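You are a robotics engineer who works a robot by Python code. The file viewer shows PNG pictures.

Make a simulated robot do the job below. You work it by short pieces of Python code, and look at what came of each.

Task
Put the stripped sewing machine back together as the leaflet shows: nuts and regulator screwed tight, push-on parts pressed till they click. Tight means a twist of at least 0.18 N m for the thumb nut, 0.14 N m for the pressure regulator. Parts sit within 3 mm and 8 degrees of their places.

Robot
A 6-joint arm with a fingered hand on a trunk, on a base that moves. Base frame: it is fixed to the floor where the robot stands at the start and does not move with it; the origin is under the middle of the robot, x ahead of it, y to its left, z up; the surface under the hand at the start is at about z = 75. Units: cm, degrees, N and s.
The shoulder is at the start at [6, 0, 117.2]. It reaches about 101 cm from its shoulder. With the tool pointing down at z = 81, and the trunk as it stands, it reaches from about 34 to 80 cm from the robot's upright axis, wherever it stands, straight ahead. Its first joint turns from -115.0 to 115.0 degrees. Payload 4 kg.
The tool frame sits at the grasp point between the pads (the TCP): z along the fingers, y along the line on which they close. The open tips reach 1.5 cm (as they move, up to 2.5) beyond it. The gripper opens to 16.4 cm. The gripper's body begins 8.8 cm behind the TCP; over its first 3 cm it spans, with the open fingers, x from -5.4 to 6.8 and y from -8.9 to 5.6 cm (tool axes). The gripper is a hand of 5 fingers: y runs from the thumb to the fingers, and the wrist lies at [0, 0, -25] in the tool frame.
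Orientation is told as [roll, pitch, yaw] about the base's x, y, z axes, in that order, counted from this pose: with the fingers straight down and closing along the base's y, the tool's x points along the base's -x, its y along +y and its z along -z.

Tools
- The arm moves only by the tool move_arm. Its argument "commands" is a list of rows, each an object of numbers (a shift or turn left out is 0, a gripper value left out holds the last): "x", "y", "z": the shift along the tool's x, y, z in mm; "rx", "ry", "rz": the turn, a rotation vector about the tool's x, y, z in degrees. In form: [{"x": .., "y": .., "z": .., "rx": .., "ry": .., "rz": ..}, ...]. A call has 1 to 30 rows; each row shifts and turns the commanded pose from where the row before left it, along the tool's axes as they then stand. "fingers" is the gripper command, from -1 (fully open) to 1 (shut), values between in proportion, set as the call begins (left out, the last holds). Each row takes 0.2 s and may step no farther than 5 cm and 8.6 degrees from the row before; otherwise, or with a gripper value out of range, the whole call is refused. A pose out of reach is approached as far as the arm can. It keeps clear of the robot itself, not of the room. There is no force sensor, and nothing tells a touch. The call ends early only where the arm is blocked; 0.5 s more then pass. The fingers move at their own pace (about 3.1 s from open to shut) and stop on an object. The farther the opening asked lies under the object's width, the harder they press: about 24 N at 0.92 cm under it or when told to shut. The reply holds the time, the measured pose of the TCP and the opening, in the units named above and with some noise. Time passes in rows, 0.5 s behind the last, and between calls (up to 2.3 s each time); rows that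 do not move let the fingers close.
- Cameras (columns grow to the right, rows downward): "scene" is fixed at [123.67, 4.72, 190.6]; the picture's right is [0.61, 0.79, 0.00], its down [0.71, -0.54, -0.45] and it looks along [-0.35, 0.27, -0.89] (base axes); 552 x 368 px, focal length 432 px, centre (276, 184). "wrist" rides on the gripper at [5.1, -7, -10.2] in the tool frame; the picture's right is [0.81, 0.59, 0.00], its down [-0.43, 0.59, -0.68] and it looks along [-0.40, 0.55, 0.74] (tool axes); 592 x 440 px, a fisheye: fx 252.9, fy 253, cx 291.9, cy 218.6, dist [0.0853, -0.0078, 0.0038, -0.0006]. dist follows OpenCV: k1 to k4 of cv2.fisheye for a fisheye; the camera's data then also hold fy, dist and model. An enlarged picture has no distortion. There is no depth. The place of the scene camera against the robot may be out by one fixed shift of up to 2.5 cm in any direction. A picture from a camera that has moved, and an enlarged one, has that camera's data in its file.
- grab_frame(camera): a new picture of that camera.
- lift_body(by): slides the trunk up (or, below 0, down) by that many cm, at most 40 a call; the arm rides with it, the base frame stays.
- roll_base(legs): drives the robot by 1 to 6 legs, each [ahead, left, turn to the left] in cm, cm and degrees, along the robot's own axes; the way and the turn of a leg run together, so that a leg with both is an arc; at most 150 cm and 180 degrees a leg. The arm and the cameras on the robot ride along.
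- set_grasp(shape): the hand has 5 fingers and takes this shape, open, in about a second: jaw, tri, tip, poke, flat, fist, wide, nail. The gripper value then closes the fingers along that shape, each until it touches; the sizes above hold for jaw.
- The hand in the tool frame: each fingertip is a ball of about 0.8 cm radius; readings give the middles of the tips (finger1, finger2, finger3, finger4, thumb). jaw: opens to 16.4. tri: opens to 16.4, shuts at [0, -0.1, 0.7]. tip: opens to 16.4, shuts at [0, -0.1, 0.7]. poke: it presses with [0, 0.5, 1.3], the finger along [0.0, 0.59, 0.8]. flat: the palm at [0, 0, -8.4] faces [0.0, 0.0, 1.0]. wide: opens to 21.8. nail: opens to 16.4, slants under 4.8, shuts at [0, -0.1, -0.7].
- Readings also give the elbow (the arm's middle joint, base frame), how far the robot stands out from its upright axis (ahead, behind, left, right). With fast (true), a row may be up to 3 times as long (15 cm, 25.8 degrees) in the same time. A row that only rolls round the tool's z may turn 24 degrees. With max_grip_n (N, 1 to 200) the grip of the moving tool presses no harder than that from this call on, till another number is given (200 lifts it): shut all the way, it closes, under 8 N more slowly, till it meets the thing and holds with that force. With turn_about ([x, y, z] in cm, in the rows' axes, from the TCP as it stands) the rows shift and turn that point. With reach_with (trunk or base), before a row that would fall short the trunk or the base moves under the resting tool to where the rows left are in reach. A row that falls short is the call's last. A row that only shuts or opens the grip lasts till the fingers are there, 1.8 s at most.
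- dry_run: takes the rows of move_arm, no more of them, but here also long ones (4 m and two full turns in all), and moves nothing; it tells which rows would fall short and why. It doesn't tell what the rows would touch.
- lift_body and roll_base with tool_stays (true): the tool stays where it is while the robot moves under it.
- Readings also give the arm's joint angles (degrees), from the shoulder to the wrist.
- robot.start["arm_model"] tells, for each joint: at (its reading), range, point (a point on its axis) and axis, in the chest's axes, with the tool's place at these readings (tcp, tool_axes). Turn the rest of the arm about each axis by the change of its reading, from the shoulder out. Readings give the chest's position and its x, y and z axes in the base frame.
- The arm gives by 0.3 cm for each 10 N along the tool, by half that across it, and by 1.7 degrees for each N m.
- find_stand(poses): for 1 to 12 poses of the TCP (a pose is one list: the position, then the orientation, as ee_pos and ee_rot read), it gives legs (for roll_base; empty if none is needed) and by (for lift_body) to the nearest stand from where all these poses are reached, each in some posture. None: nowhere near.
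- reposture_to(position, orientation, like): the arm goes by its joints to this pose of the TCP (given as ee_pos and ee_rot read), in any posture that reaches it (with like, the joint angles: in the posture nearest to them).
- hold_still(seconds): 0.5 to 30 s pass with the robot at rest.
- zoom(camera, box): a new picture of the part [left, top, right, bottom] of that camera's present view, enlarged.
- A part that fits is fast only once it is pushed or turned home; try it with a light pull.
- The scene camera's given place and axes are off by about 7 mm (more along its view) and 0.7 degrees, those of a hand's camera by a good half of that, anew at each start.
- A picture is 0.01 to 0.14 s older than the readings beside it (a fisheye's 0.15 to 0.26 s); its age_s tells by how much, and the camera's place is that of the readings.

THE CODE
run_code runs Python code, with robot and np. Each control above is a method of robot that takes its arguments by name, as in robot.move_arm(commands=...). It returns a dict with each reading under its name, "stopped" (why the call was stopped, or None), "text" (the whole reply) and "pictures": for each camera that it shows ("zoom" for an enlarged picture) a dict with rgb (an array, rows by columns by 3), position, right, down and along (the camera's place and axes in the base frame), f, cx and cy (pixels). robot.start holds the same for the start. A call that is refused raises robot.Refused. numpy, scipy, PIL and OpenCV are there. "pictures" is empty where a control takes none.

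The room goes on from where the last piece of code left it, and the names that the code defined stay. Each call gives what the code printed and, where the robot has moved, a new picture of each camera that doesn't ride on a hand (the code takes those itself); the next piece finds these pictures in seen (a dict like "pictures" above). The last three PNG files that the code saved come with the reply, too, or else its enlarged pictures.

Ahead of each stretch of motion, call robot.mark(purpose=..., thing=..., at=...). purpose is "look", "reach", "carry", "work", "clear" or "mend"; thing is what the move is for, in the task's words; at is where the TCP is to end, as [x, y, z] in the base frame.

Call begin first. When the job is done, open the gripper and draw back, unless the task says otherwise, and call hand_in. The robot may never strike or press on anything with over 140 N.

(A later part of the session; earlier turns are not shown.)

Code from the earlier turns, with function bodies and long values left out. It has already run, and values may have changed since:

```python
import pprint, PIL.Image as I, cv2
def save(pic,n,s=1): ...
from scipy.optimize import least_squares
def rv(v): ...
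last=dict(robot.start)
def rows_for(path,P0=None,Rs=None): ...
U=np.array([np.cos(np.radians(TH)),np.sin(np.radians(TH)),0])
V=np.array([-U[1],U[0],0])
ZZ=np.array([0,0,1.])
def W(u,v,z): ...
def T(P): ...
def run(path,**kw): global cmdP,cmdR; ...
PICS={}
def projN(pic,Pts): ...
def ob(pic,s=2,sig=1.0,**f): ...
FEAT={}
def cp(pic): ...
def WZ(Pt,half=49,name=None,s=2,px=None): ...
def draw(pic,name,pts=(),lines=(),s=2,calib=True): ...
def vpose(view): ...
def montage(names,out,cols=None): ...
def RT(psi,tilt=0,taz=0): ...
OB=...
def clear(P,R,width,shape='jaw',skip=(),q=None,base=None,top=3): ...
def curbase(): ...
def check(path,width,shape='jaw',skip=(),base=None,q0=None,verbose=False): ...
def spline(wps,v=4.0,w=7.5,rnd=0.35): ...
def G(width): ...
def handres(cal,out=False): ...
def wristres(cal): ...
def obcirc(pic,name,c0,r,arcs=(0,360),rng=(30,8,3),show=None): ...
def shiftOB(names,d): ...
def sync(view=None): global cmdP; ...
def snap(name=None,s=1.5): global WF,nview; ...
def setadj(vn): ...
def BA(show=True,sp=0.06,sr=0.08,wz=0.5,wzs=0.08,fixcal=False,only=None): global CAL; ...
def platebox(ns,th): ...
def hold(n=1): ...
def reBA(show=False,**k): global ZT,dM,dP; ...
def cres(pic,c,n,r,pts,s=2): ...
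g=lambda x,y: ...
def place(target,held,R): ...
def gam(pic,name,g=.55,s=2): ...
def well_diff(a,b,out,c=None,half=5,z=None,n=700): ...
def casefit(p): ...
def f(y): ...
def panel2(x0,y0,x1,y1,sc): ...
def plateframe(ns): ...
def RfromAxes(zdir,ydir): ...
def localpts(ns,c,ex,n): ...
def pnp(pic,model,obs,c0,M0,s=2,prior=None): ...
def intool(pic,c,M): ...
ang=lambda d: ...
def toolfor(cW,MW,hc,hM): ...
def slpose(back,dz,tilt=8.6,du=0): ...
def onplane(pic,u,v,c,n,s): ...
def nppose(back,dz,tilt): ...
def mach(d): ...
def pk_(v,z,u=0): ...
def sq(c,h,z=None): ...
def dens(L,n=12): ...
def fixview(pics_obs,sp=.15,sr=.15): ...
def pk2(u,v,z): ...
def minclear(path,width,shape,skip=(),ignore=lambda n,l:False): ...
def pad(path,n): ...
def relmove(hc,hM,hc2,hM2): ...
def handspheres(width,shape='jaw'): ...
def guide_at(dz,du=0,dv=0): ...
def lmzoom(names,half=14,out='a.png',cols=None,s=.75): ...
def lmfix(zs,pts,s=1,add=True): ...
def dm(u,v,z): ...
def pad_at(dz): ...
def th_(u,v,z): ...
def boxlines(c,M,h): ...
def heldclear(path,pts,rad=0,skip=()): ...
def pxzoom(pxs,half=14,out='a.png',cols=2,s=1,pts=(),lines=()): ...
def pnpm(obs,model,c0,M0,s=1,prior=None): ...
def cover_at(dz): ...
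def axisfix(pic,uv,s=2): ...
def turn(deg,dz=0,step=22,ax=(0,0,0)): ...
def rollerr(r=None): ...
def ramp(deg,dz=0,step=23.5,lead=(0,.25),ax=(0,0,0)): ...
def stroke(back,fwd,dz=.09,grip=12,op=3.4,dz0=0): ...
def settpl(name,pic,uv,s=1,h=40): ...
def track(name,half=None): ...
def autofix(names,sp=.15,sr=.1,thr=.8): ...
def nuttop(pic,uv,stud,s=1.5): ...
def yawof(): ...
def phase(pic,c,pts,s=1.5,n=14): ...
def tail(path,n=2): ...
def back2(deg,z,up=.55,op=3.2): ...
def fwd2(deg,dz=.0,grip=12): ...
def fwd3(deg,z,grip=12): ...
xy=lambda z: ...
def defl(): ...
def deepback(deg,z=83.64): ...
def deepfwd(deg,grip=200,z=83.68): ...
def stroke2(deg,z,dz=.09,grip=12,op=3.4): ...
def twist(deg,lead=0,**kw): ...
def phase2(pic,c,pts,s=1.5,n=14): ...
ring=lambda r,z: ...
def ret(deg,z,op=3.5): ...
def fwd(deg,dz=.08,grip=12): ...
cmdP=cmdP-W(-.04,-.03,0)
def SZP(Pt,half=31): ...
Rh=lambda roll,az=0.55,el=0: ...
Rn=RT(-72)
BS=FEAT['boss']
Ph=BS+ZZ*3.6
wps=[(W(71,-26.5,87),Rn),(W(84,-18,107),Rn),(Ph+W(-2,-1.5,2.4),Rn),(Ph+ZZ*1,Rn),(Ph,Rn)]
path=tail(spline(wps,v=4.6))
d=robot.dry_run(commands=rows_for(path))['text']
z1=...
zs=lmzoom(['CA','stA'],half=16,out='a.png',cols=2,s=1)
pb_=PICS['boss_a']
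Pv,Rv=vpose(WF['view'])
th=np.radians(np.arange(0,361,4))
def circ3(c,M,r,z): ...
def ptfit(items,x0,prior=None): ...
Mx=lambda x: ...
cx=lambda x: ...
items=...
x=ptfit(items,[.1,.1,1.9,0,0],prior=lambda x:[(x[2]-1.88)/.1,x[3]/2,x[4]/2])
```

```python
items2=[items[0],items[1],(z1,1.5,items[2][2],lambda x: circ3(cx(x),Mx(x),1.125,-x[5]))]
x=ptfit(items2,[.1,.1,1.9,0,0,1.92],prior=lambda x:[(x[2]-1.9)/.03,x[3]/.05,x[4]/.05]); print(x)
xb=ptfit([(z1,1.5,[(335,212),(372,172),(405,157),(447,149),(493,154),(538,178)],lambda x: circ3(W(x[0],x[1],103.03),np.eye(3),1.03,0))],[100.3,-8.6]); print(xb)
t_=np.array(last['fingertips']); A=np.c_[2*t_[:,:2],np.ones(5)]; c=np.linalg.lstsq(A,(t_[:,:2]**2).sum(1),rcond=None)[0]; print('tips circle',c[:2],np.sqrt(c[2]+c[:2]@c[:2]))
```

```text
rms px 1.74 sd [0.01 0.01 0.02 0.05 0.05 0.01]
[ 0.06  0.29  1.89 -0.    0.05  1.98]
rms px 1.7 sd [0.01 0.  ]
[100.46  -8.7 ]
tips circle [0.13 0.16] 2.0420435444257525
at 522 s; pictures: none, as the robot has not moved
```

```python
sync(); hb=np.array([.09,.25,1.9]); BT=W(100.43,-8.67,103.05)
Pg=BT+ZZ*.1-Rn@hb; print(T(Pg))
path=tail(spline([(Pg+ZZ*1.0,Rn),(Pg,Rn)],v=.6))
r=run(path); defl()
snap(); z1=WZ(None,px=np.array([433,290])/1.5,half=52,name='z1.png',s=1.5); zs=lmzoom(['CA'],half=16,out='a.png',cols=1,s=1)
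```

```text
sync [ 0.   -0.12 -0.1 ]
[100.27  -8.46 105.05]
t 523.3 stop None T [100.09  -8.45 105.05] err(uvz) [-0.18  0.01  0.  ] rot [-0.1, 0.0, -140.3] rerr [0.08 0.06 0.1 ] w 2.24 q [5.1, 54.7, 0.0, 53.8, 0.2, 71.3, 66.9]
defl [3.6 1.6 1.2 1.5 2.4] r [2.09 2.27 2.08 1.82 1.93] z [0.7  0.59 0.71 0.58 0.63] roll -0.1
at 523 s; pictures: scene, z1.png, a.png
```

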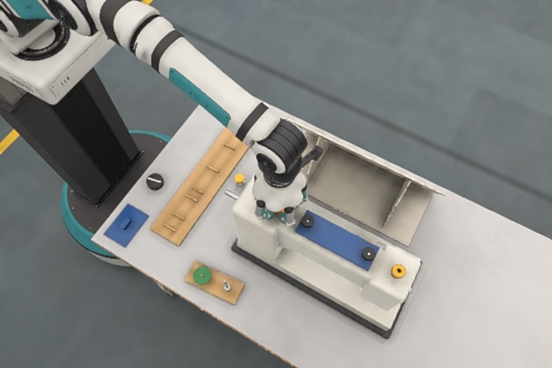

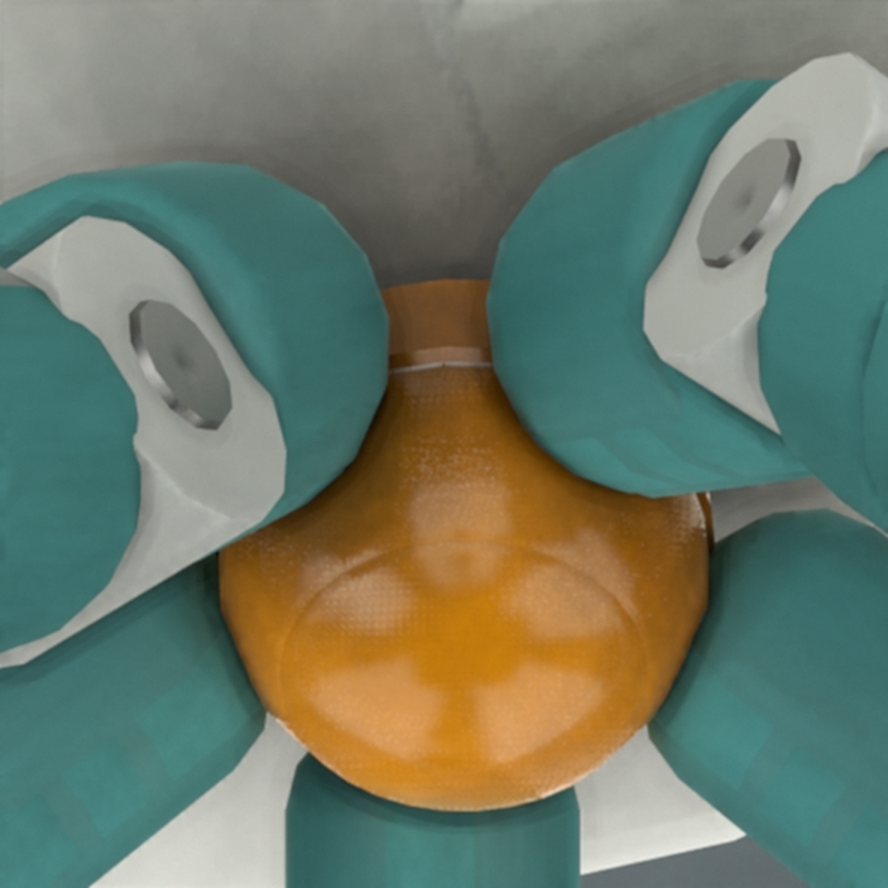

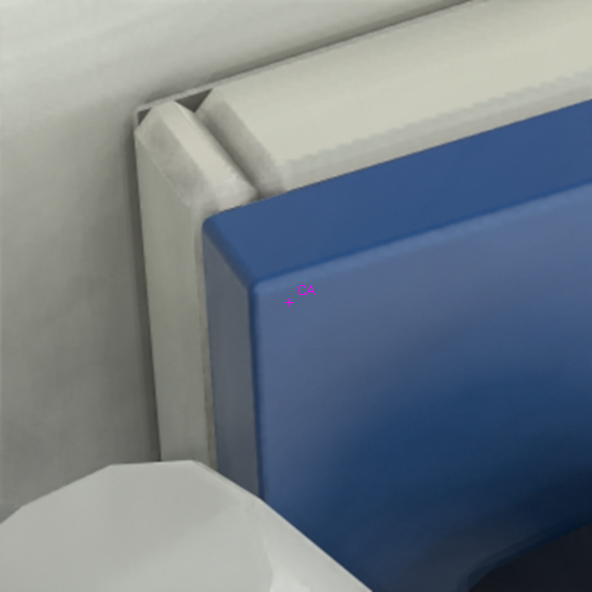

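```python
lmfix(zs,{'CA':(254,286)},s=1,add=False); print(T(vpose(WF['view'])[0]))
robot.mark(purpose='work',thing='orange cap',at=[float(x) for x in Pg-ZZ*.2])
P_=cmdP.copy()
r=run([(P_-ZZ*d,Rn) for d in (.25,.55,.8,.9,.9)]); defl()
snap(); z1=WZ(None,px=np.array([433,290])/1.5,half=52,name='z1.png',s=1.5); zs=lmzoom(['CA'],half=16,out='a.png',cols=1,s=1)
```

```text
fix [ 0.12 -0.08  0.07] [-0.01 -0.03  0.01] res mm [0.04]
[100.22  -8.52 105.2 ]
t 524.3 stop None T [100.22  -8.48 104.74] err(uvz) [-0.05 -0.02  0.59] rot [0.0, 0.2, -140.4] rerr [ 0.13 -0.15  0.  ] w 2.21 q [5.1, 55.1, 0.0, 53.8, 0.2, 70.7, 67.0]
defl [3.6 1.6 1.2 1.5 0. ] r [2.09 2.27 2.08 1.82 1.78] z [0.7  0.59 0.71 0.58 0.65] roll -0.0
at 524 s; pictures: scene, z1.png, a.png
```

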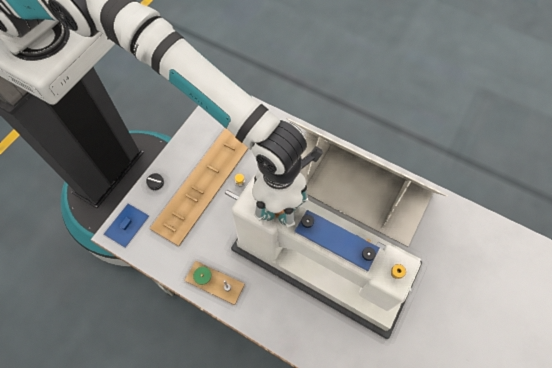

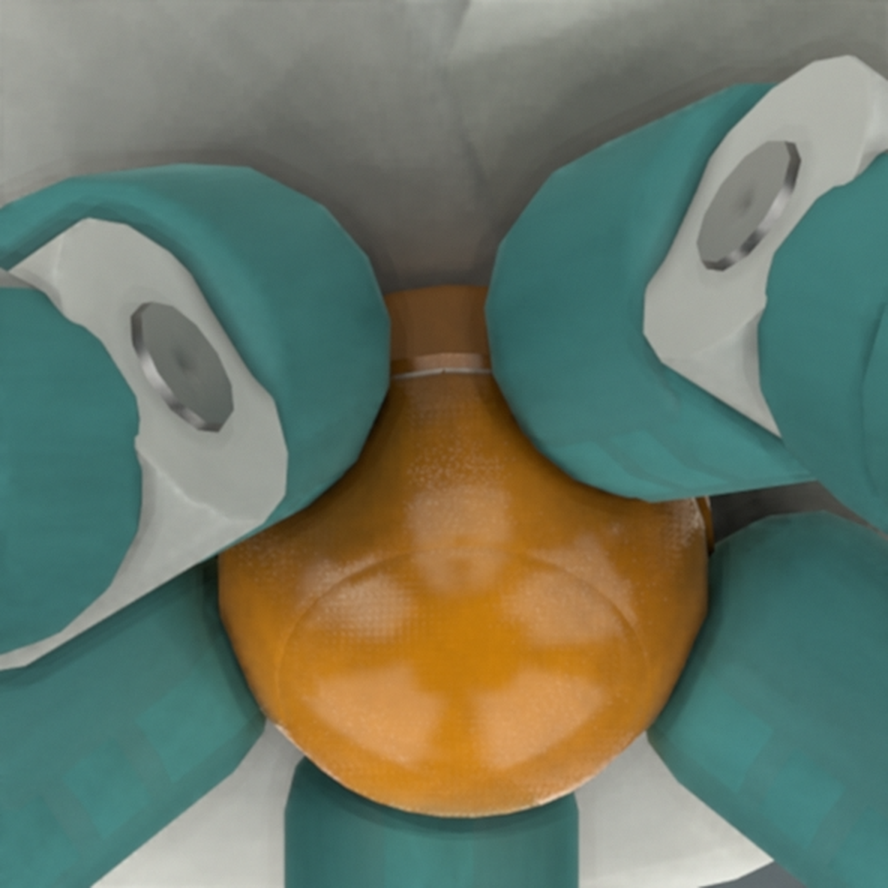

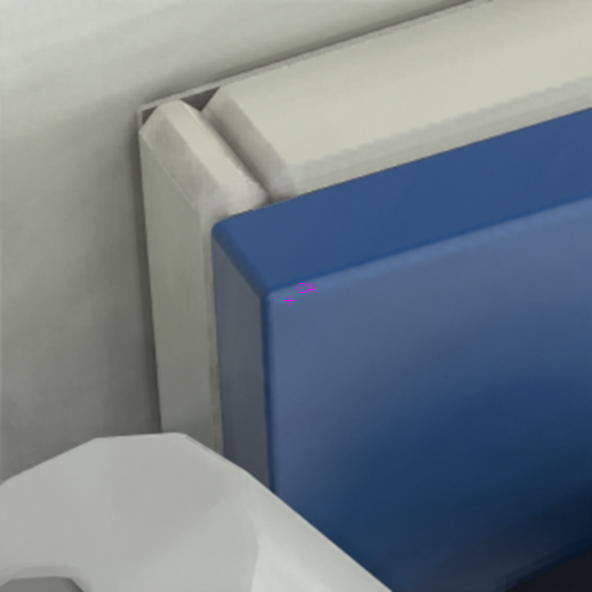

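```python
lmfix(zs,{'CA':(268,295)},s=1,add=False); print(T(vpose(WF['view'])[0]))
P_=cmdP.copy()
r=run([(P_+ZZ*d,Rn) for d in (.45,.8,1.0,1.05,1.05)]); defl()
snap(); z1=WZ(None,px=np.array([433,290])/1.5,half=52,name='z1.png',s=1.5); zs=lmzoom(['CA'],half=16,out='a.png',cols=1,s=1)
```

```text
fix [ 0.07 -0.03  0.04] [-0.   -0.01  0.  ] res mm [0.02]
[100.23  -8.55 104.78]
t 525.7 stop None T [100.14  -8.37 105.48] err(uvz) [-0.13  0.09  0.28] rot [-0.2, 0.2, -140.3] rerr [ 0.28 -0.03  0.1 ] w 2.23 q [5.1, 54.7, 0.0, 53.6, 0.2, 71.5, 67.0]
defl [3.6 1.6 1.2 1.5 0.9] r [2.09 2.27 2.08 1.82 1.99] z [0.7  0.59 0.71 0.58 0.67] roll -0.1
at 526 s; pictures: scene, z1.png, a.png
```

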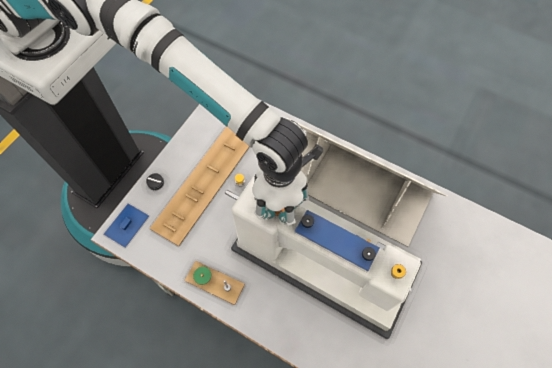

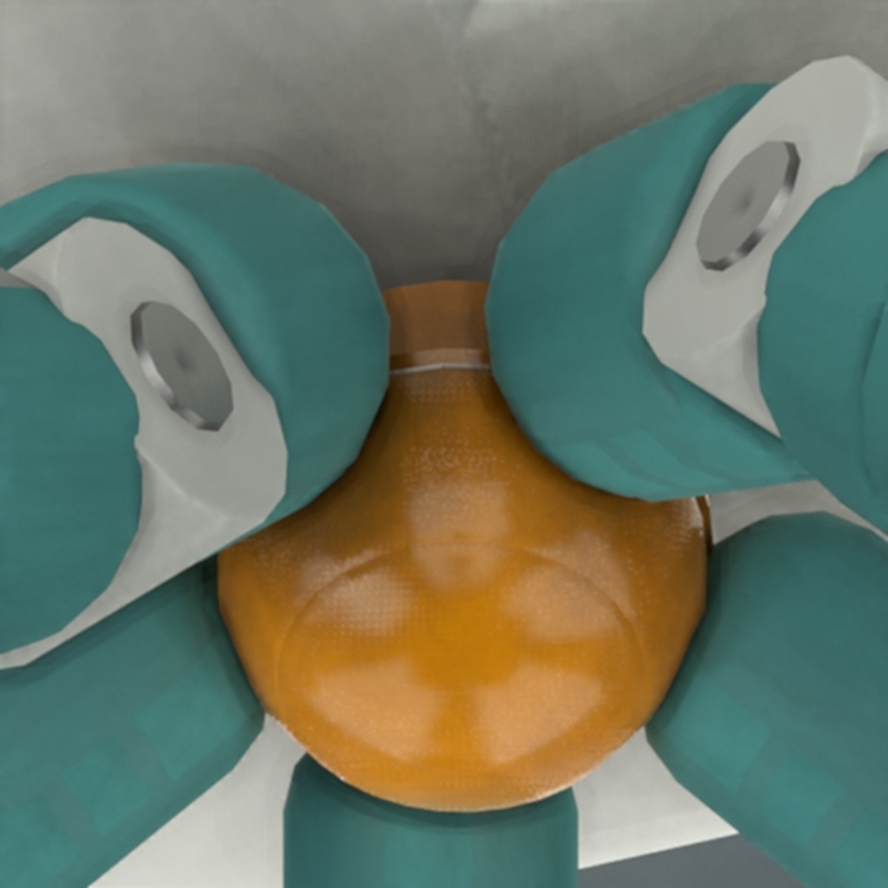

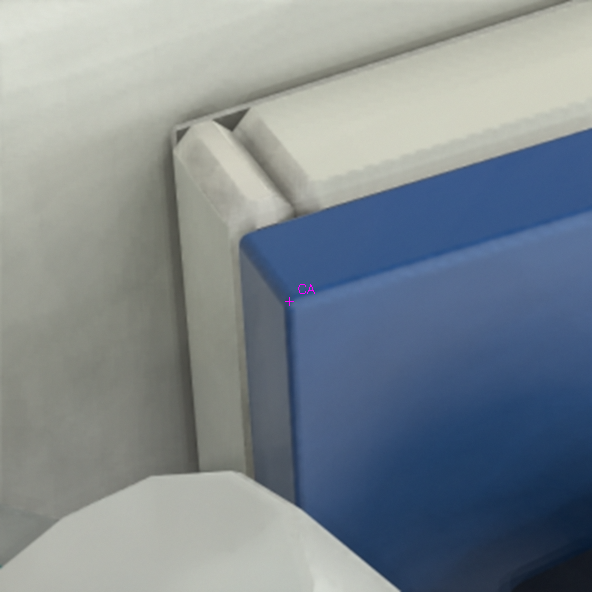

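```python
robot.mark(purpose='work',thing='orange cap',at=[float(x) for x in Pg])
xy=lambda z: np.array([P_[0],P_[1],z])
r=run([(xy(z),Rn) for z in (105.7,106.2,106.3,105.9,105.4,105.0,104.85,104.85)])
r=run([(xy(z),Rn) for z in (104.86,105.1,105.3,105.3)],fingers=G(3.7))
snap(); zA=WZ(BS+ZZ*.3,half=52,name='z1.png',s=1.5); zs=lmzoom(['CA'],half=16,out='a.png',cols=1,s=1); wA=WF
```

```text
t 527.5 stop None T [100.23  -8.31 105.02] err(uvz) [-0.04  0.15  0.17] rot [-0.1, 0.2, -140.3] rerr [ 0.2  -0.09  0.1 ] w 2.19 q [5.1, 54.7, 0.0, 54.0, 0.2, 71.1, 67.0]
t 529.3 stop None T [100.16  -8.53 105.4 ] err(uvz) [-0.1  -0.07  0.1 ] rot [-0.2, 0.2, -140.3] rerr [ 0.28 -0.03  0.1 ] w 3.71 q [5.1, 54.6, 0.0, 53.6, 0.3, 71.6, 66.9]
at 529 s; pictures: scene, z1.png, a.png
```

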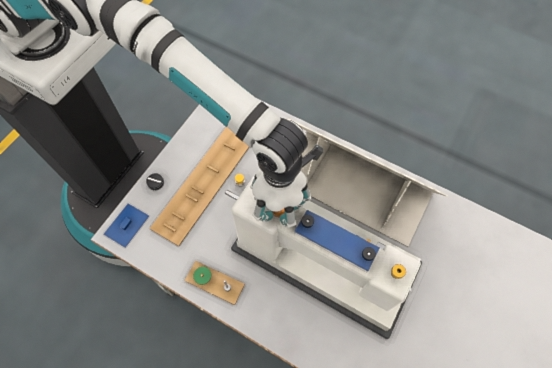

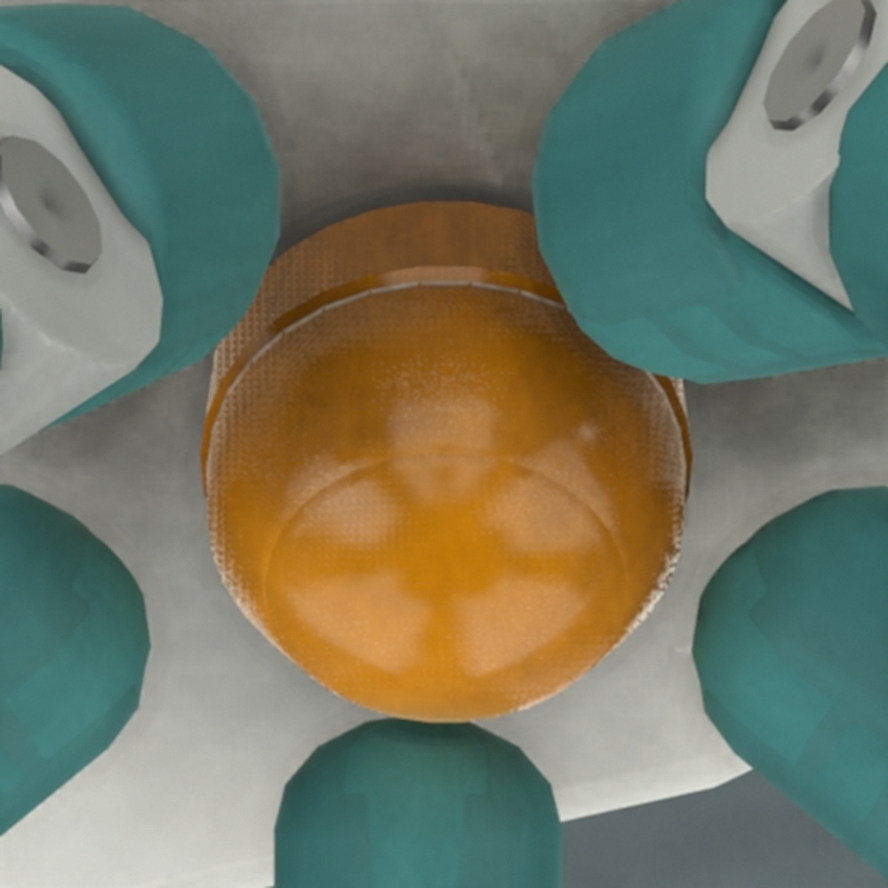

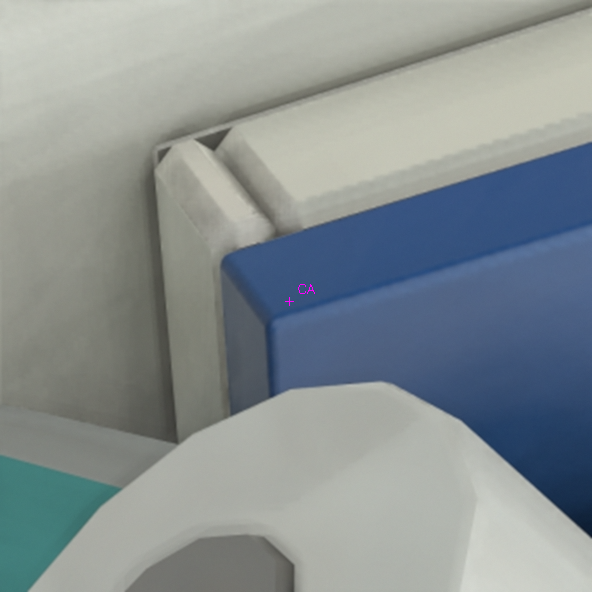

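```python
lmfix(zs,{'CA':(272,322)},s=1,add=False); print(T(vpose(WF['view'])[0]))
def capfit(pic,base,sh,top,fixz=None):
    it=[(pic,1.5,base,lambda x: circ3(W(x[0],x[1],x[2]),np.eye(3),1.61,0)),(pic,1.5,sh,lambda x: circ3(W(x[0],x[1],x[2]),np.eye(3),1.555,.82)),(pic,1.5,top,lambda x: circ3(W(x[0],x[1],x[2]),np.eye(3),1.125,1.98))]
    x=ptfit(it,[100.4,-8.65,103.1],prior=lambda x:[(x[1]+8.65)/fixz] if fixz else []); print(x); return x
capA=([(330,223),(405,203),(440,201),(480,203),(520,211),(283,252)],[(440,283),(370,291),(310,314),(265,345),(210,440),(520,291),(560,305),(688,445),(670,395)],[(447,452),(360,470),(290,520),(267,590),(540,472),(605,525),(628,590)])
x=capfit(zA,*capA); x=capfit(zA,*capA,fixz=.002)
zz=SZP(BS,9); save(zz,'s.png',1.5)
```

```text
fix [ 0.08  0.06 -0.01] [ 0.01 -0.01  0.01] res mm [0.03]
[100.21  -8.48 105.39]
rms px 2.04 sd [0.   0.01 0.02]
[100.35  -8.75 103.1 ]
rms px 2.62 sd [0. 0. 0.]
[100.39  -8.65 103.26]
at 529 s; pictures: s.png
```

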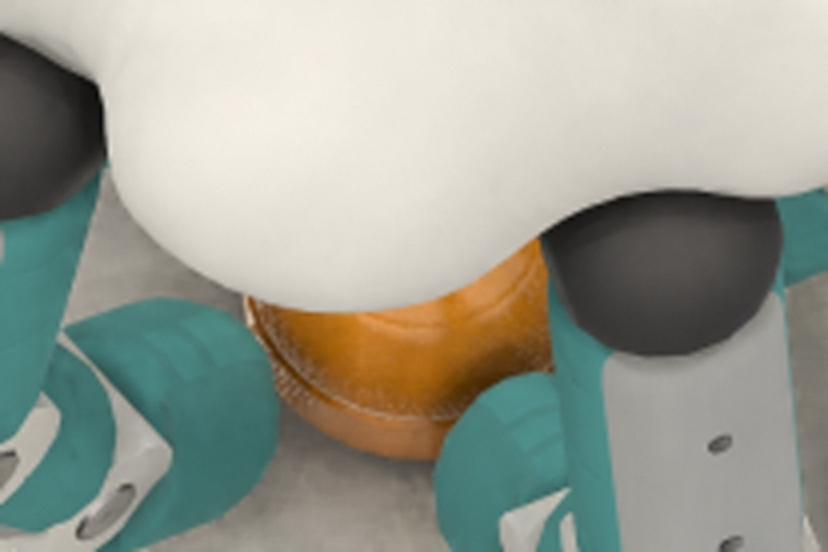

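```python
P_=cmdP+W(.12,-.1,0); xy=lambda z: np.array([P_[0],P_[1],z])
r=run([(xy(105.2),Rn)]*3+[(xy(z),Rn) for z in (104.95,104.6,104.25,104.0,103.95)],fingers=1,max_grip_n=10); defl()
snap(); zB=WZ(BS+ZZ*.3,half=52,name='z2.png',s=1)
r=run([(xy(z),Rn) for z in (104.3,104.7,104.9)])
r=run([(xy(z),Rn) for z in (104.95,105.15,105.3,105.3)],fingers=G(3.7))
snap(); zC=WZ(BS+ZZ*.3,half=52,name='z1.png',s=1.5); zs=lmzoom(['CA'],half=16,out='a.png',cols=1,s=1)
```

```text
t 531.0 stop None T [100.41  -8.43 105.04] err(uvz) [0.02 0.13 1.09] rot [0.0, 0.6, -140.4] rerr [ 0.38 -0.46  0.  ] w 2.21 q [5.2, 55.3, 0.0, 53.1, 0.3, 71.1, 66.8]
defl [-1.3 -0.4 -3.2 -0.1 -2.6] r [1.94 2.14 2.03 1.95 1.76] z [0.7  0.55 0.69 0.65 0.73] roll -0.0
t 531.8 stop None T [100.43  -8.46 105.08] err(uvz) [0.04 0.1  0.18] rot [-0.1, 0.1, -140.4] rerr [ 0.14 -0.01  0.  ] w 2.23 q [5.2, 55.2, 0.0, 52.9, 0.3, 71.7, 66.8]
t 533.6 stop None T [100.47  -8.49 105.44] err(uvz) [0.08 0.07 0.14] rot [-0.1, 0.1, -140.4] rerr [ 0.14 -0.01  0.  ] w 3.71 q [5.2, 55.0, 0.0, 52.9, 0.3, 71.9, 66.9]
at 534 s; pictures: scene, z2.png, z1.png, a.png
```

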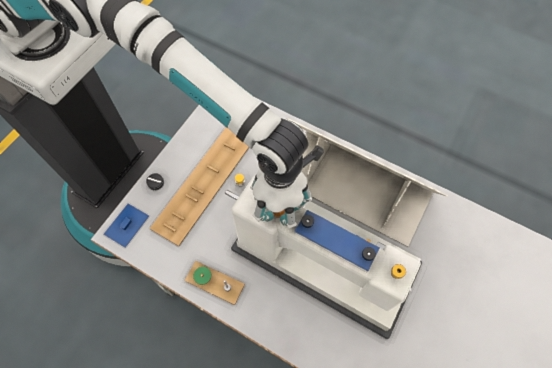

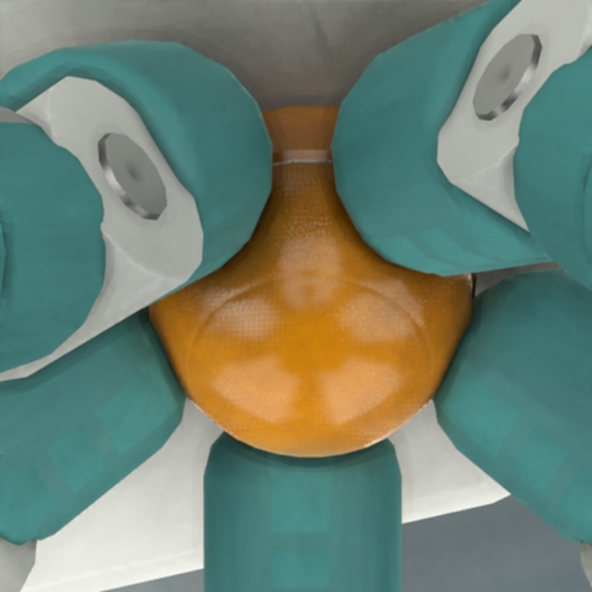

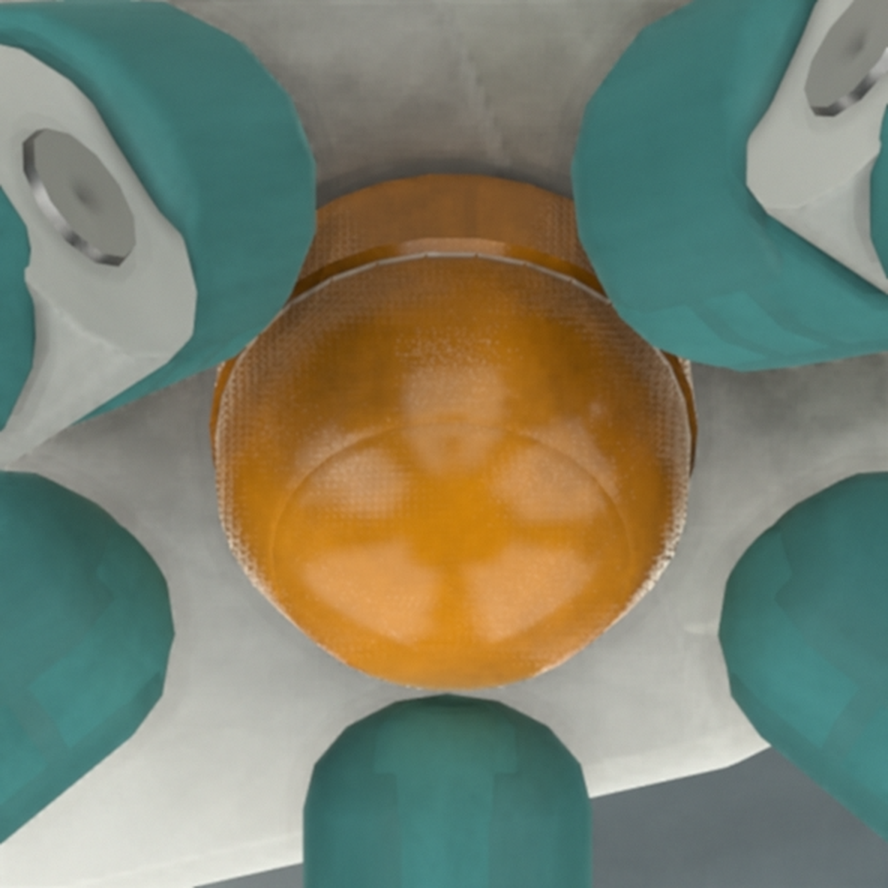

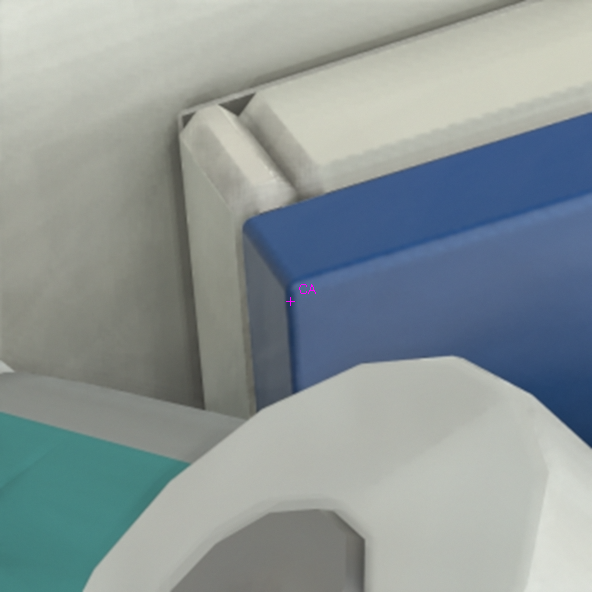

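```python
lmfix(zs,{'CA':(293,287)},s=1,add=False); print(T(vpose(WF['view'])[0]))
capC=([(320,208),(365,187),(430,175),(470,175),(510,180),(570,198)],[(440,254),(375,262),(325,277),(285,303),(219,410),(520,262),(565,278),(605,300),(692,420)],[(452,423),(365,442),(295,492),(273,555),(545,443),(610,495),(633,555)])
x=capfit(zC,*capC); x=capfit(zC,*capC,fixz=.002)
# same texture on the pillar top in both looks: warp both onto the plane of the top
def topview(pic,c,half,n=700,z=103.0):
    g=(np.arange(n)+.5)/n*2-1; X=c[None,None,:]*np.array([1,1,0])+ZZ*z+half*(g[None,:,None]*U-g[:,None,None]*V)
    x_,y_=projN(cp(pic),X); return cv2.remap(pic['rgb'].astype(np.uint8),(x_-.5).astype(np.float32),(y_-.5).astype(np.float32),cv2.INTER_CUBIC)
I.fromarray(np.concatenate([topview(zA,BS,4),topview(zC,BS,4)],1)).save('a.png')
zz=SZP(BS,9); save(zz,'s.png',1.5)
```

```text
fix [-0.02 -0.05  0.02] [-0.01 -0.   -0.  ] res mm [0.02]
[100.37  -8.53 105.44]
rms px 1.88 sd [0.01 0.01 0.02]
[100.33  -8.75 103.01]
rms px 2.45 sd [0. 0. 0.]
[100.36  -8.65 103.18]
at 534 s; pictures: a.png, s.png
```

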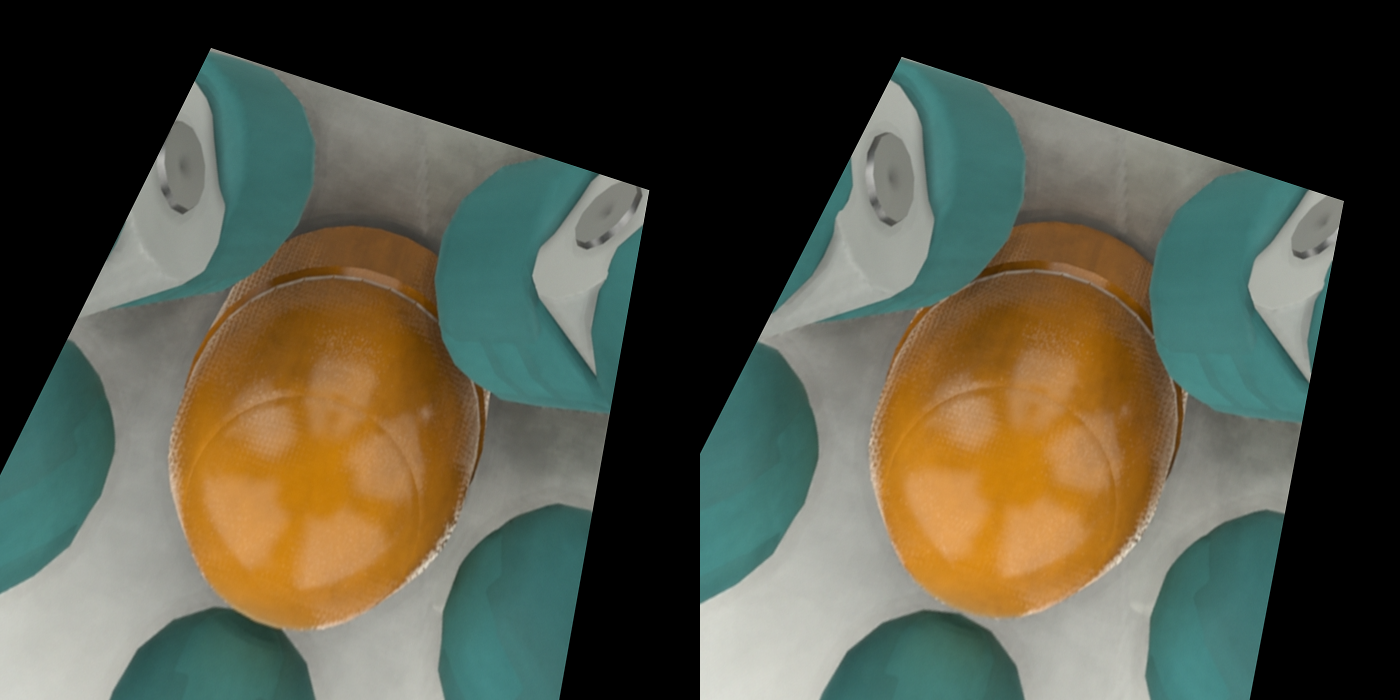

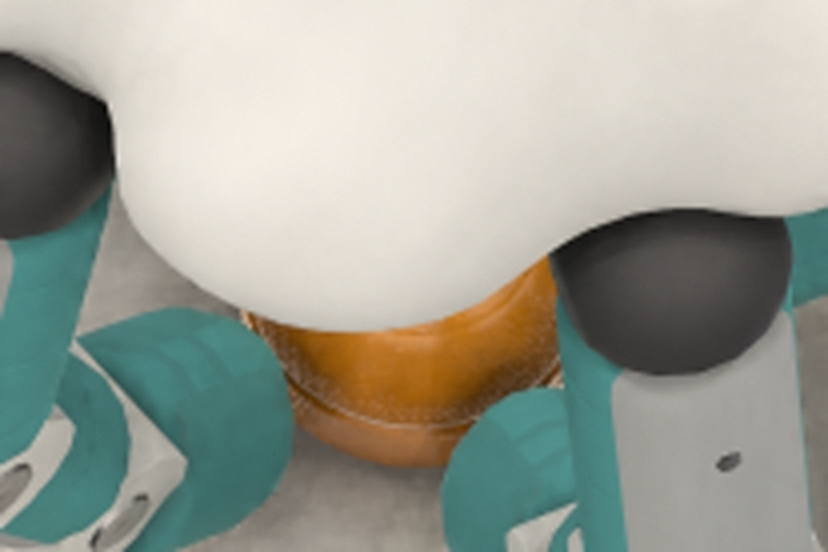

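```python
r=run([(xy(105.2),Rn)],fingers=1,max_grip_n=1); defl()
r=run([(xy(z),Rn) for z in (105.3,105.5,105.7,105.85,105.85)]); defl()
snap(); zD=WZ(BS+ZZ*.3,half=52,name='z1.png',s=1.5)
zz=SZP(BS,9); save(zz,'s.png',1.5)
```

```text
t 534.3 stop None T [100.29  -8.52 105.37] err(uvz) [-0.1   0.04  0.17] rot [0.0, 0.1, -140.4] rerr [ 0.06 -0.08  0.  ] w 2.46 q [5.2, 54.8, 0.0, 53.3, 0.2, 71.7, 66.9]
defl [-1.  -4.2 -0.3  1.1  0. ] r [2.24 2.29 2.28 2.23 1.99] z [0.7  0.74 0.79 0.71 0.69] roll -0.0
t 535.5 stop None T [100.43  -8.6  106.05] err(uvz) [ 0.04 -0.04  0.2 ] rot [-0.1, 0.1, -140.4] rerr [ 0.14 -0.01  0.  ] w 2.2 q [5.2, 54.7, 0.0, 52.7, 0.3, 72.5, 66.9]
defl [-0.3  1.2 -1.7 -0.8 -0.3] r [1.69 1.96 1.97 2.   1.71] z [0.56 0.6  0.64 0.6  0.57] roll -0.0
at 536 s; pictures: scene, z1.png, s.png
```

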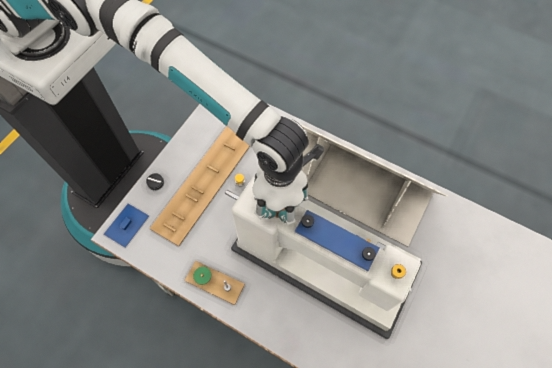

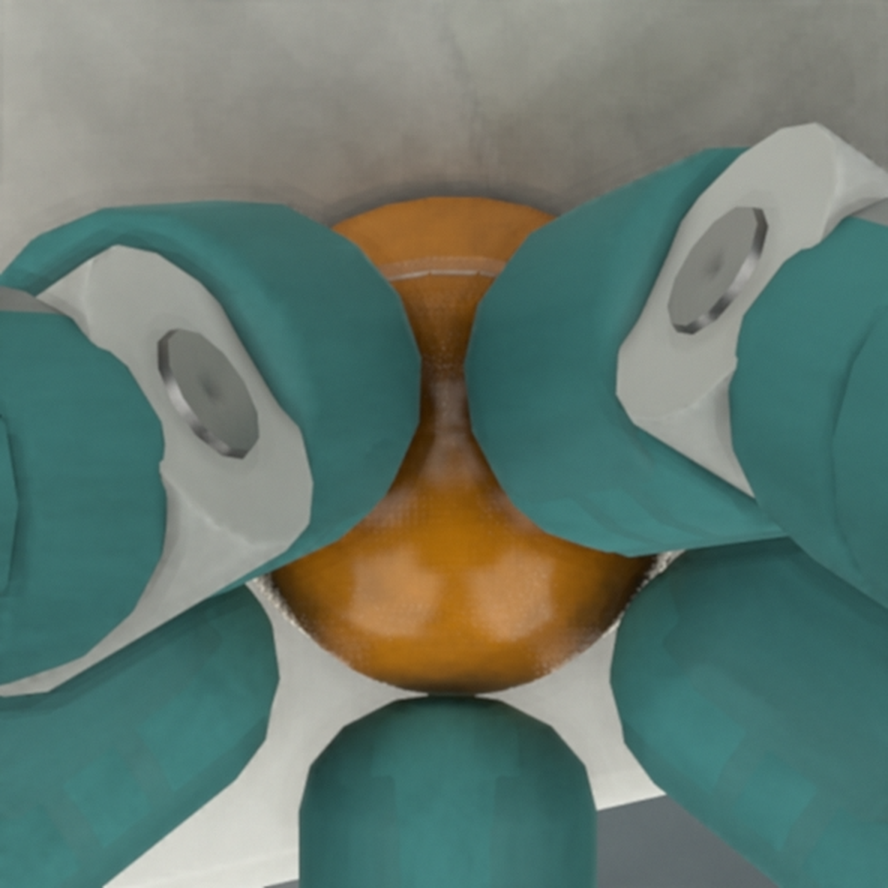

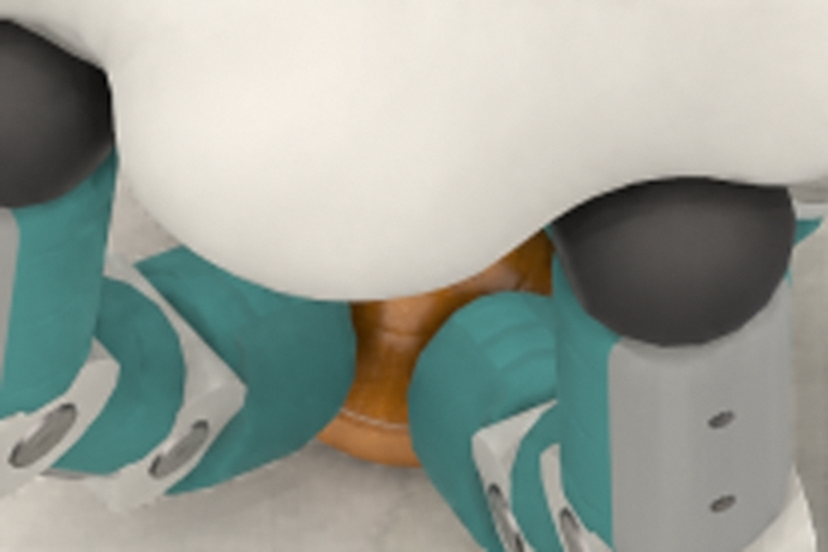

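```python
OB.pop('boss',None); OB['ocap']=('cyl',W(100.36,-8.67,103.95),np.eye(3),1.0,1.6)
PC=FEAT['pinC']; PT=FEAT['pinT']; print(T(PC),T(PT),T(FEAT['felt']))
pp=PICS['pin_a']
print('collar top',phase2(pp,PC,[(392,147),(405,135),(430,134),(460,147),(477,167),(468,178),(445,178),(410,165)],s=1)[1:])
for zz_ in (75.5,75.7,75.9): print('collar foot',zz_,phase2(pp,W(0,0,zz_),[(430,100),(447,90),(470,90),(495,100),(512,115)],s=1)[1:])
print('board corner',[T(onplane(PICS['felt_a'],61,39,W(0,0,z_),ZZ,1)) for z_ in (75.5,75.7)],T(onplane(PICS['felt_a'],108,27,W(0,0,74.9),ZZ,1)))
OB['p_board']=('box',W(90.8,-25.1,75.3),np.c_[U,V,ZZ],np.array([7.5,3,.4]),0)
for ps in (0,18,36,54,72):
    print(ps,clear(PC+ZZ*.4,RT(ps),3.6,'jaw',('p_pin',),top=3),clear(FEAT['spst']+ZZ*1.1,RT(ps),3.4,'jaw',('spst',),top=3))
```

```text
[ 94.48 -24.78  77.1 ] [ 94.57 -24.78  83.86] [ 87.1  -25.45  77.21]
collar top (np.float64(0.9168861791951474), array([ 94.67, -24.87,  77.1 ]))
collar foot 75.5 (np.float64(0.9202601379079719), array([ 94.99, -25.11,  75.5 ]))
collar foot 75.7 (np.float64(0.9063062929539096), array([ 94.66, -24.9 ,  75.7 ]))
collar foot 75.9 (np.float64(0.8923524480089698), array([ 94.33, -24.69,  75.9 ]))
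board corner [array([ 83.5 , -28.97,  75.5 ]), array([ 83.34, -28.7 ,  75.7 ])] [ 83.45 -28.88  74.9 ]
0 [(-0.2, 'p_felt', 'f5'), (0.0, 'p_board', 'nail'), (0.8, 'table', 'nail')] [(0.4, 'pillar', 'nail'), (1.1, 'ocap', 'f3'), (3.0, 'arm', 'f2')]
18 [(0.0, 'p_board', 'nail'), (0.1, 'p_felt', 'f5'), (0.8, 'table', 'nail')] [(0.1, 'ocap', 'f3'), (0.4, 'pillar', 'nail'), (2.7, 'arm', 'f3')]
36 [(0.0, 'p_board', 'nail'), (0.8, 'table', 'nail'), (1.1, 'p_felt', 'f5')] [(-0.3, 'ocap', 'f3'), (0.4, 'pillar', 'nail'), (2.5, 'arm', 'f3')]
54 [(0.0, 'p_board', 'nail'), (0.3, 'p_felt', 'f1'), (0.8, 'table', 'nail')] [(0.1, 'ocap', 'f3'), (0.4, 'pillar', 'nail'), (2.6, 'arm', 'f3')]
72 [(-0.2, 'p_felt', 'f1'), (0.0, 'p_board', 'nail'), (0.8, 'table', 'nail')] [(0.4, 'pillar', 'nail'), (1.1, 'ocap', 'f4'), (3.0, 'arm', 'f3')]
at 536 s; pictures: none, as the robot has not moved
```

```python
OB['p_felt']=('cyl',W(87.1,-25.45,76.45),np.eye(3),.8,2.45); OB['p_pin']=('cyl',W(94.6,-24.82,79.8),np.eye(3),4.1,.35)
PC=W(94.6,-24.83,77.1); Rn0=Rn; Rn=RT(30); Ph=W(94.58,-24.8,87.2)
wps=[(cmdP+ZZ*2.5,Rn0),(W(96,-19,108.5),RT(-25)),(W(94.6,-24.8,102),RT(22)),(Ph+ZZ*4,Rn),(Ph,Rn)]
path=tail(spline(wps,v=4.6,w=13)); print(len(path)); check(path,3.8)
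d=robot.dry_run(commands=rows_for(path+[(PC+ZZ*.55,Rn)]))['text']; print(d)
if d.startswith('every'):
    robot.mark(purpose='reach',thing='spool pin',at=[float(x) for x in PC+ZZ*.55])
    r=run(path,fingers=G(3.8),fast=True)
    snap('w.png'); z1=WZ(PC+ZZ*3,half=45); draw(z1,'z1.png',pts=['pinC','pinT'],s=1.5)
    z2=WZ(FEAT['felt'],half=50); draw(z2,'z2.png',pts=['felt'],s=1.5)
```

```text
14
ikerr 0.00 q end [ 19.  66.   0.  61.  -0.  54. -49.] j6 [54. 75.] maxstep 15.0 [(1.6, 'ocap', 'nail'), (2.6, 'p_pin', 'nail'), (2.7, 'nutA', 'f1'), (3.1, 'cover', 'f2')]
every row is in reach
fingertips at the last pose, as now bent (base frame): [[95.4, 12.5, 77.1], [97.1, 13.7, 77.1], [98.8, 12.4, 77.1], [98.0, 10.3, 77.1], [96.0, 10.6, 77.1]]
t 539.6 stop None T [ 94.33 -24.6   87.23] err(uvz) [-0.25  0.2   0.03] rot [0.2, -0.1, -38.4] rerr [ 0.09 -0.2   0.  ] w 3.73 q [19.1, 65.3, 0.0, 61.3, 0.1, 53.1, -49.0]
at 540 s; pictures: scene, w.png, z1.png, z2.png
```

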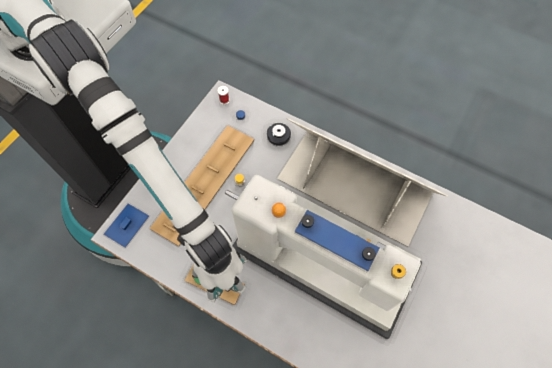

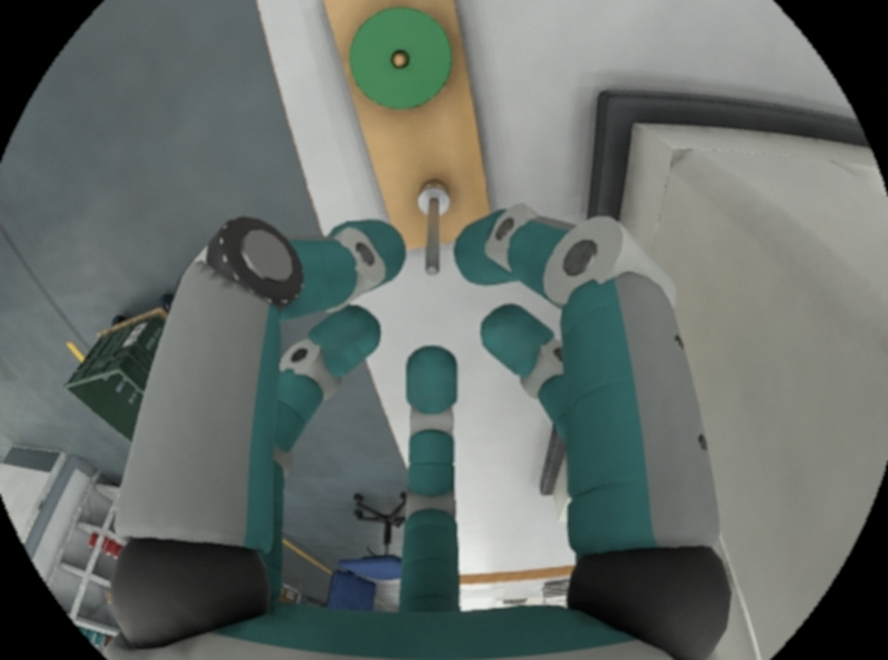

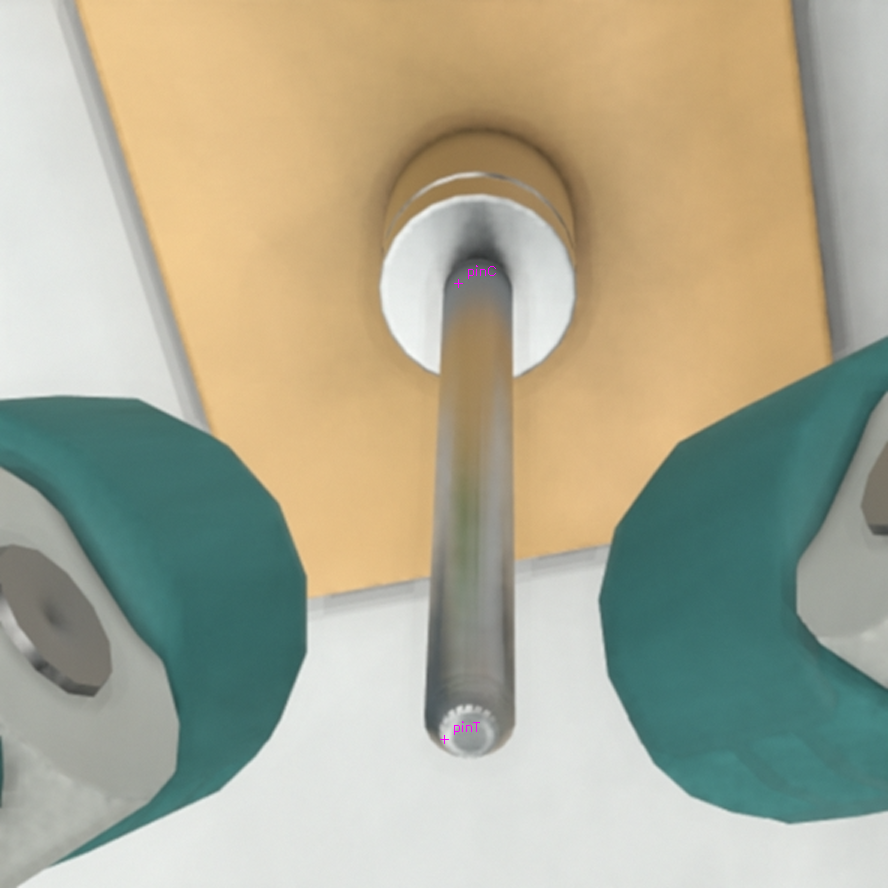

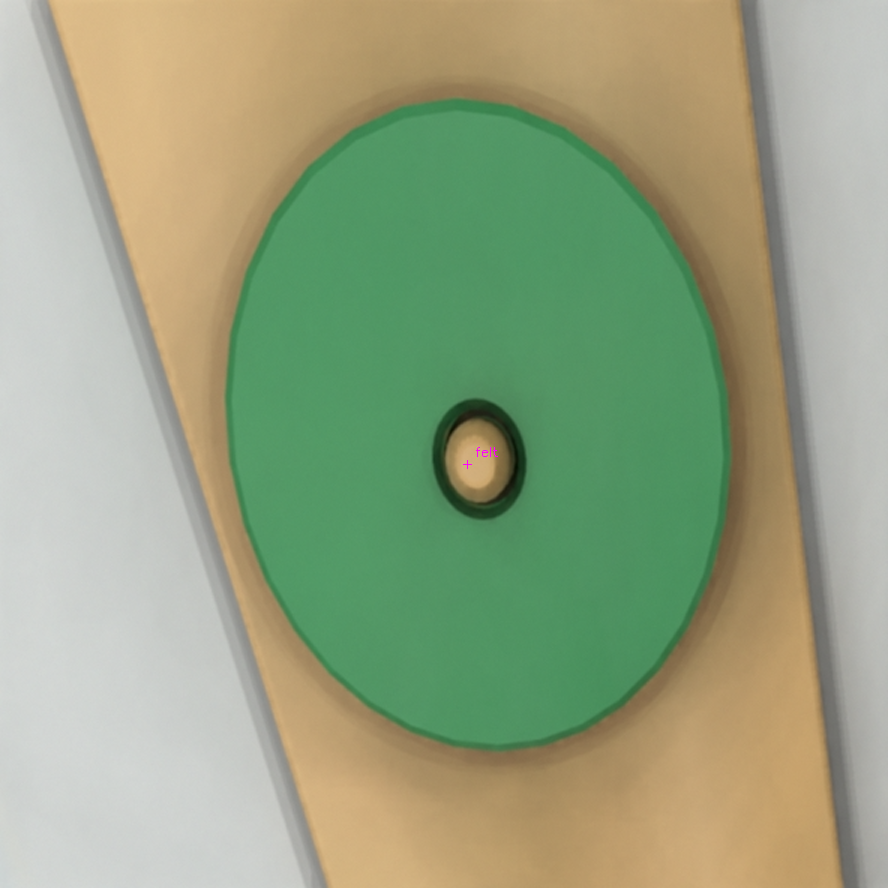

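```python
ob(z1,s=1.5,pinT=(468,731),pinC=(478,287)); ob(z2,s=1.5,felt=(479,459),feltP=(478,461)); PICS['felt_b']=z2; PICS['pin_b']=z1
BA(show=['pinT','pinC','felt','feltP','tstud','spst'],wz=.95,wzs=.08)
print('collar top',phase2(z1,FEAT['pinC'],[(381,285),(398,228),(440,200),(480,195),(525,205),(565,245),(576,290),(555,350),(400,348)])[1:])
for zz_ in (75.5,75.7,75.9): print('foot',zz_,phase2(z1,W(0,0,zz_),[(390,195),(410,160),(445,135),(485,129),(520,138),(555,168),(572,205)])[1:])
print('felt',phase2(z2,FEAT['felt'],[(227,395),(250,265),(350,130),(460,99),(570,130),(680,250),(730,450),(700,620),(600,725),(495,751),(380,715),(270,590)])[1:],'hole',phase2(z2,FEAT['felt'],[(432,455),(450,410),(478,398),(510,415),(527,462),(510,508),(482,520),(448,503)])[1:])
print('rod radius',np.linalg.norm(onplane(z1,425,712,FEAT['pinT']-ZZ*.2,ZZ,1.5)-onplane(z1,515,716,FEAT['pinT']-ZZ*.2,ZZ,1.5))/2)
```

```text
cost 129.7 cal [ 0.03  0.39  0.94  0.06  0.    0.04  0.41  1.35 -0.26 -0.14 -0.73 -0.41] sd wt [0.02 0.02 0.06] last view [ 0.03 -0.05 -0.01 -0.02 -0.01 -0.02]
felt [ 87.07 -25.39  77.22] w3:0.7 s:0.3 w75:0.7 w82:0.8 w138:0.1 w149:0.1
feltP [ 87.06 -25.37  77.63] w138:0.0 w149:0.0
pinC [ 94.52 -24.68  77.14] w75:0.9 w82:0.1 w149:0.1
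pinT [ 94.53 -24.69  83.86] w75:0.5 w82:0.6 w149:0.0
spst [ 94.5   -8.64 103.84] w3:0.0 s:0.4 w82:0.0 w114:0.0 w122:0.0
tstud [120.01  -3.59  98.11] w80:0.0 w141:0.1
collar top (np.float64(0.8511905007996932), array([ 94.56, -24.69,  77.14]))
foot 75.5 (np.float64(0.8540641174482049), array([ 94.64, -24.69,  75.5 ]))
foot 75.7 (np.float64(0.8458976110107849), array([ 94.56, -24.68,  75.7 ]))
foot 75.9 (np.float64(0.837731104561753), array([ 94.48, -24.67,  75.9 ]))
felt (np.float64(2.3597002176400013), array([ 87.09, -25.37,  77.22])) hole (np.float64(0.4447828930213146), array([ 87.08, -25.39,  77.22]))
rod radius 0.2944358206957162
at 540 s; pictures: none, as the robot has not moved
```

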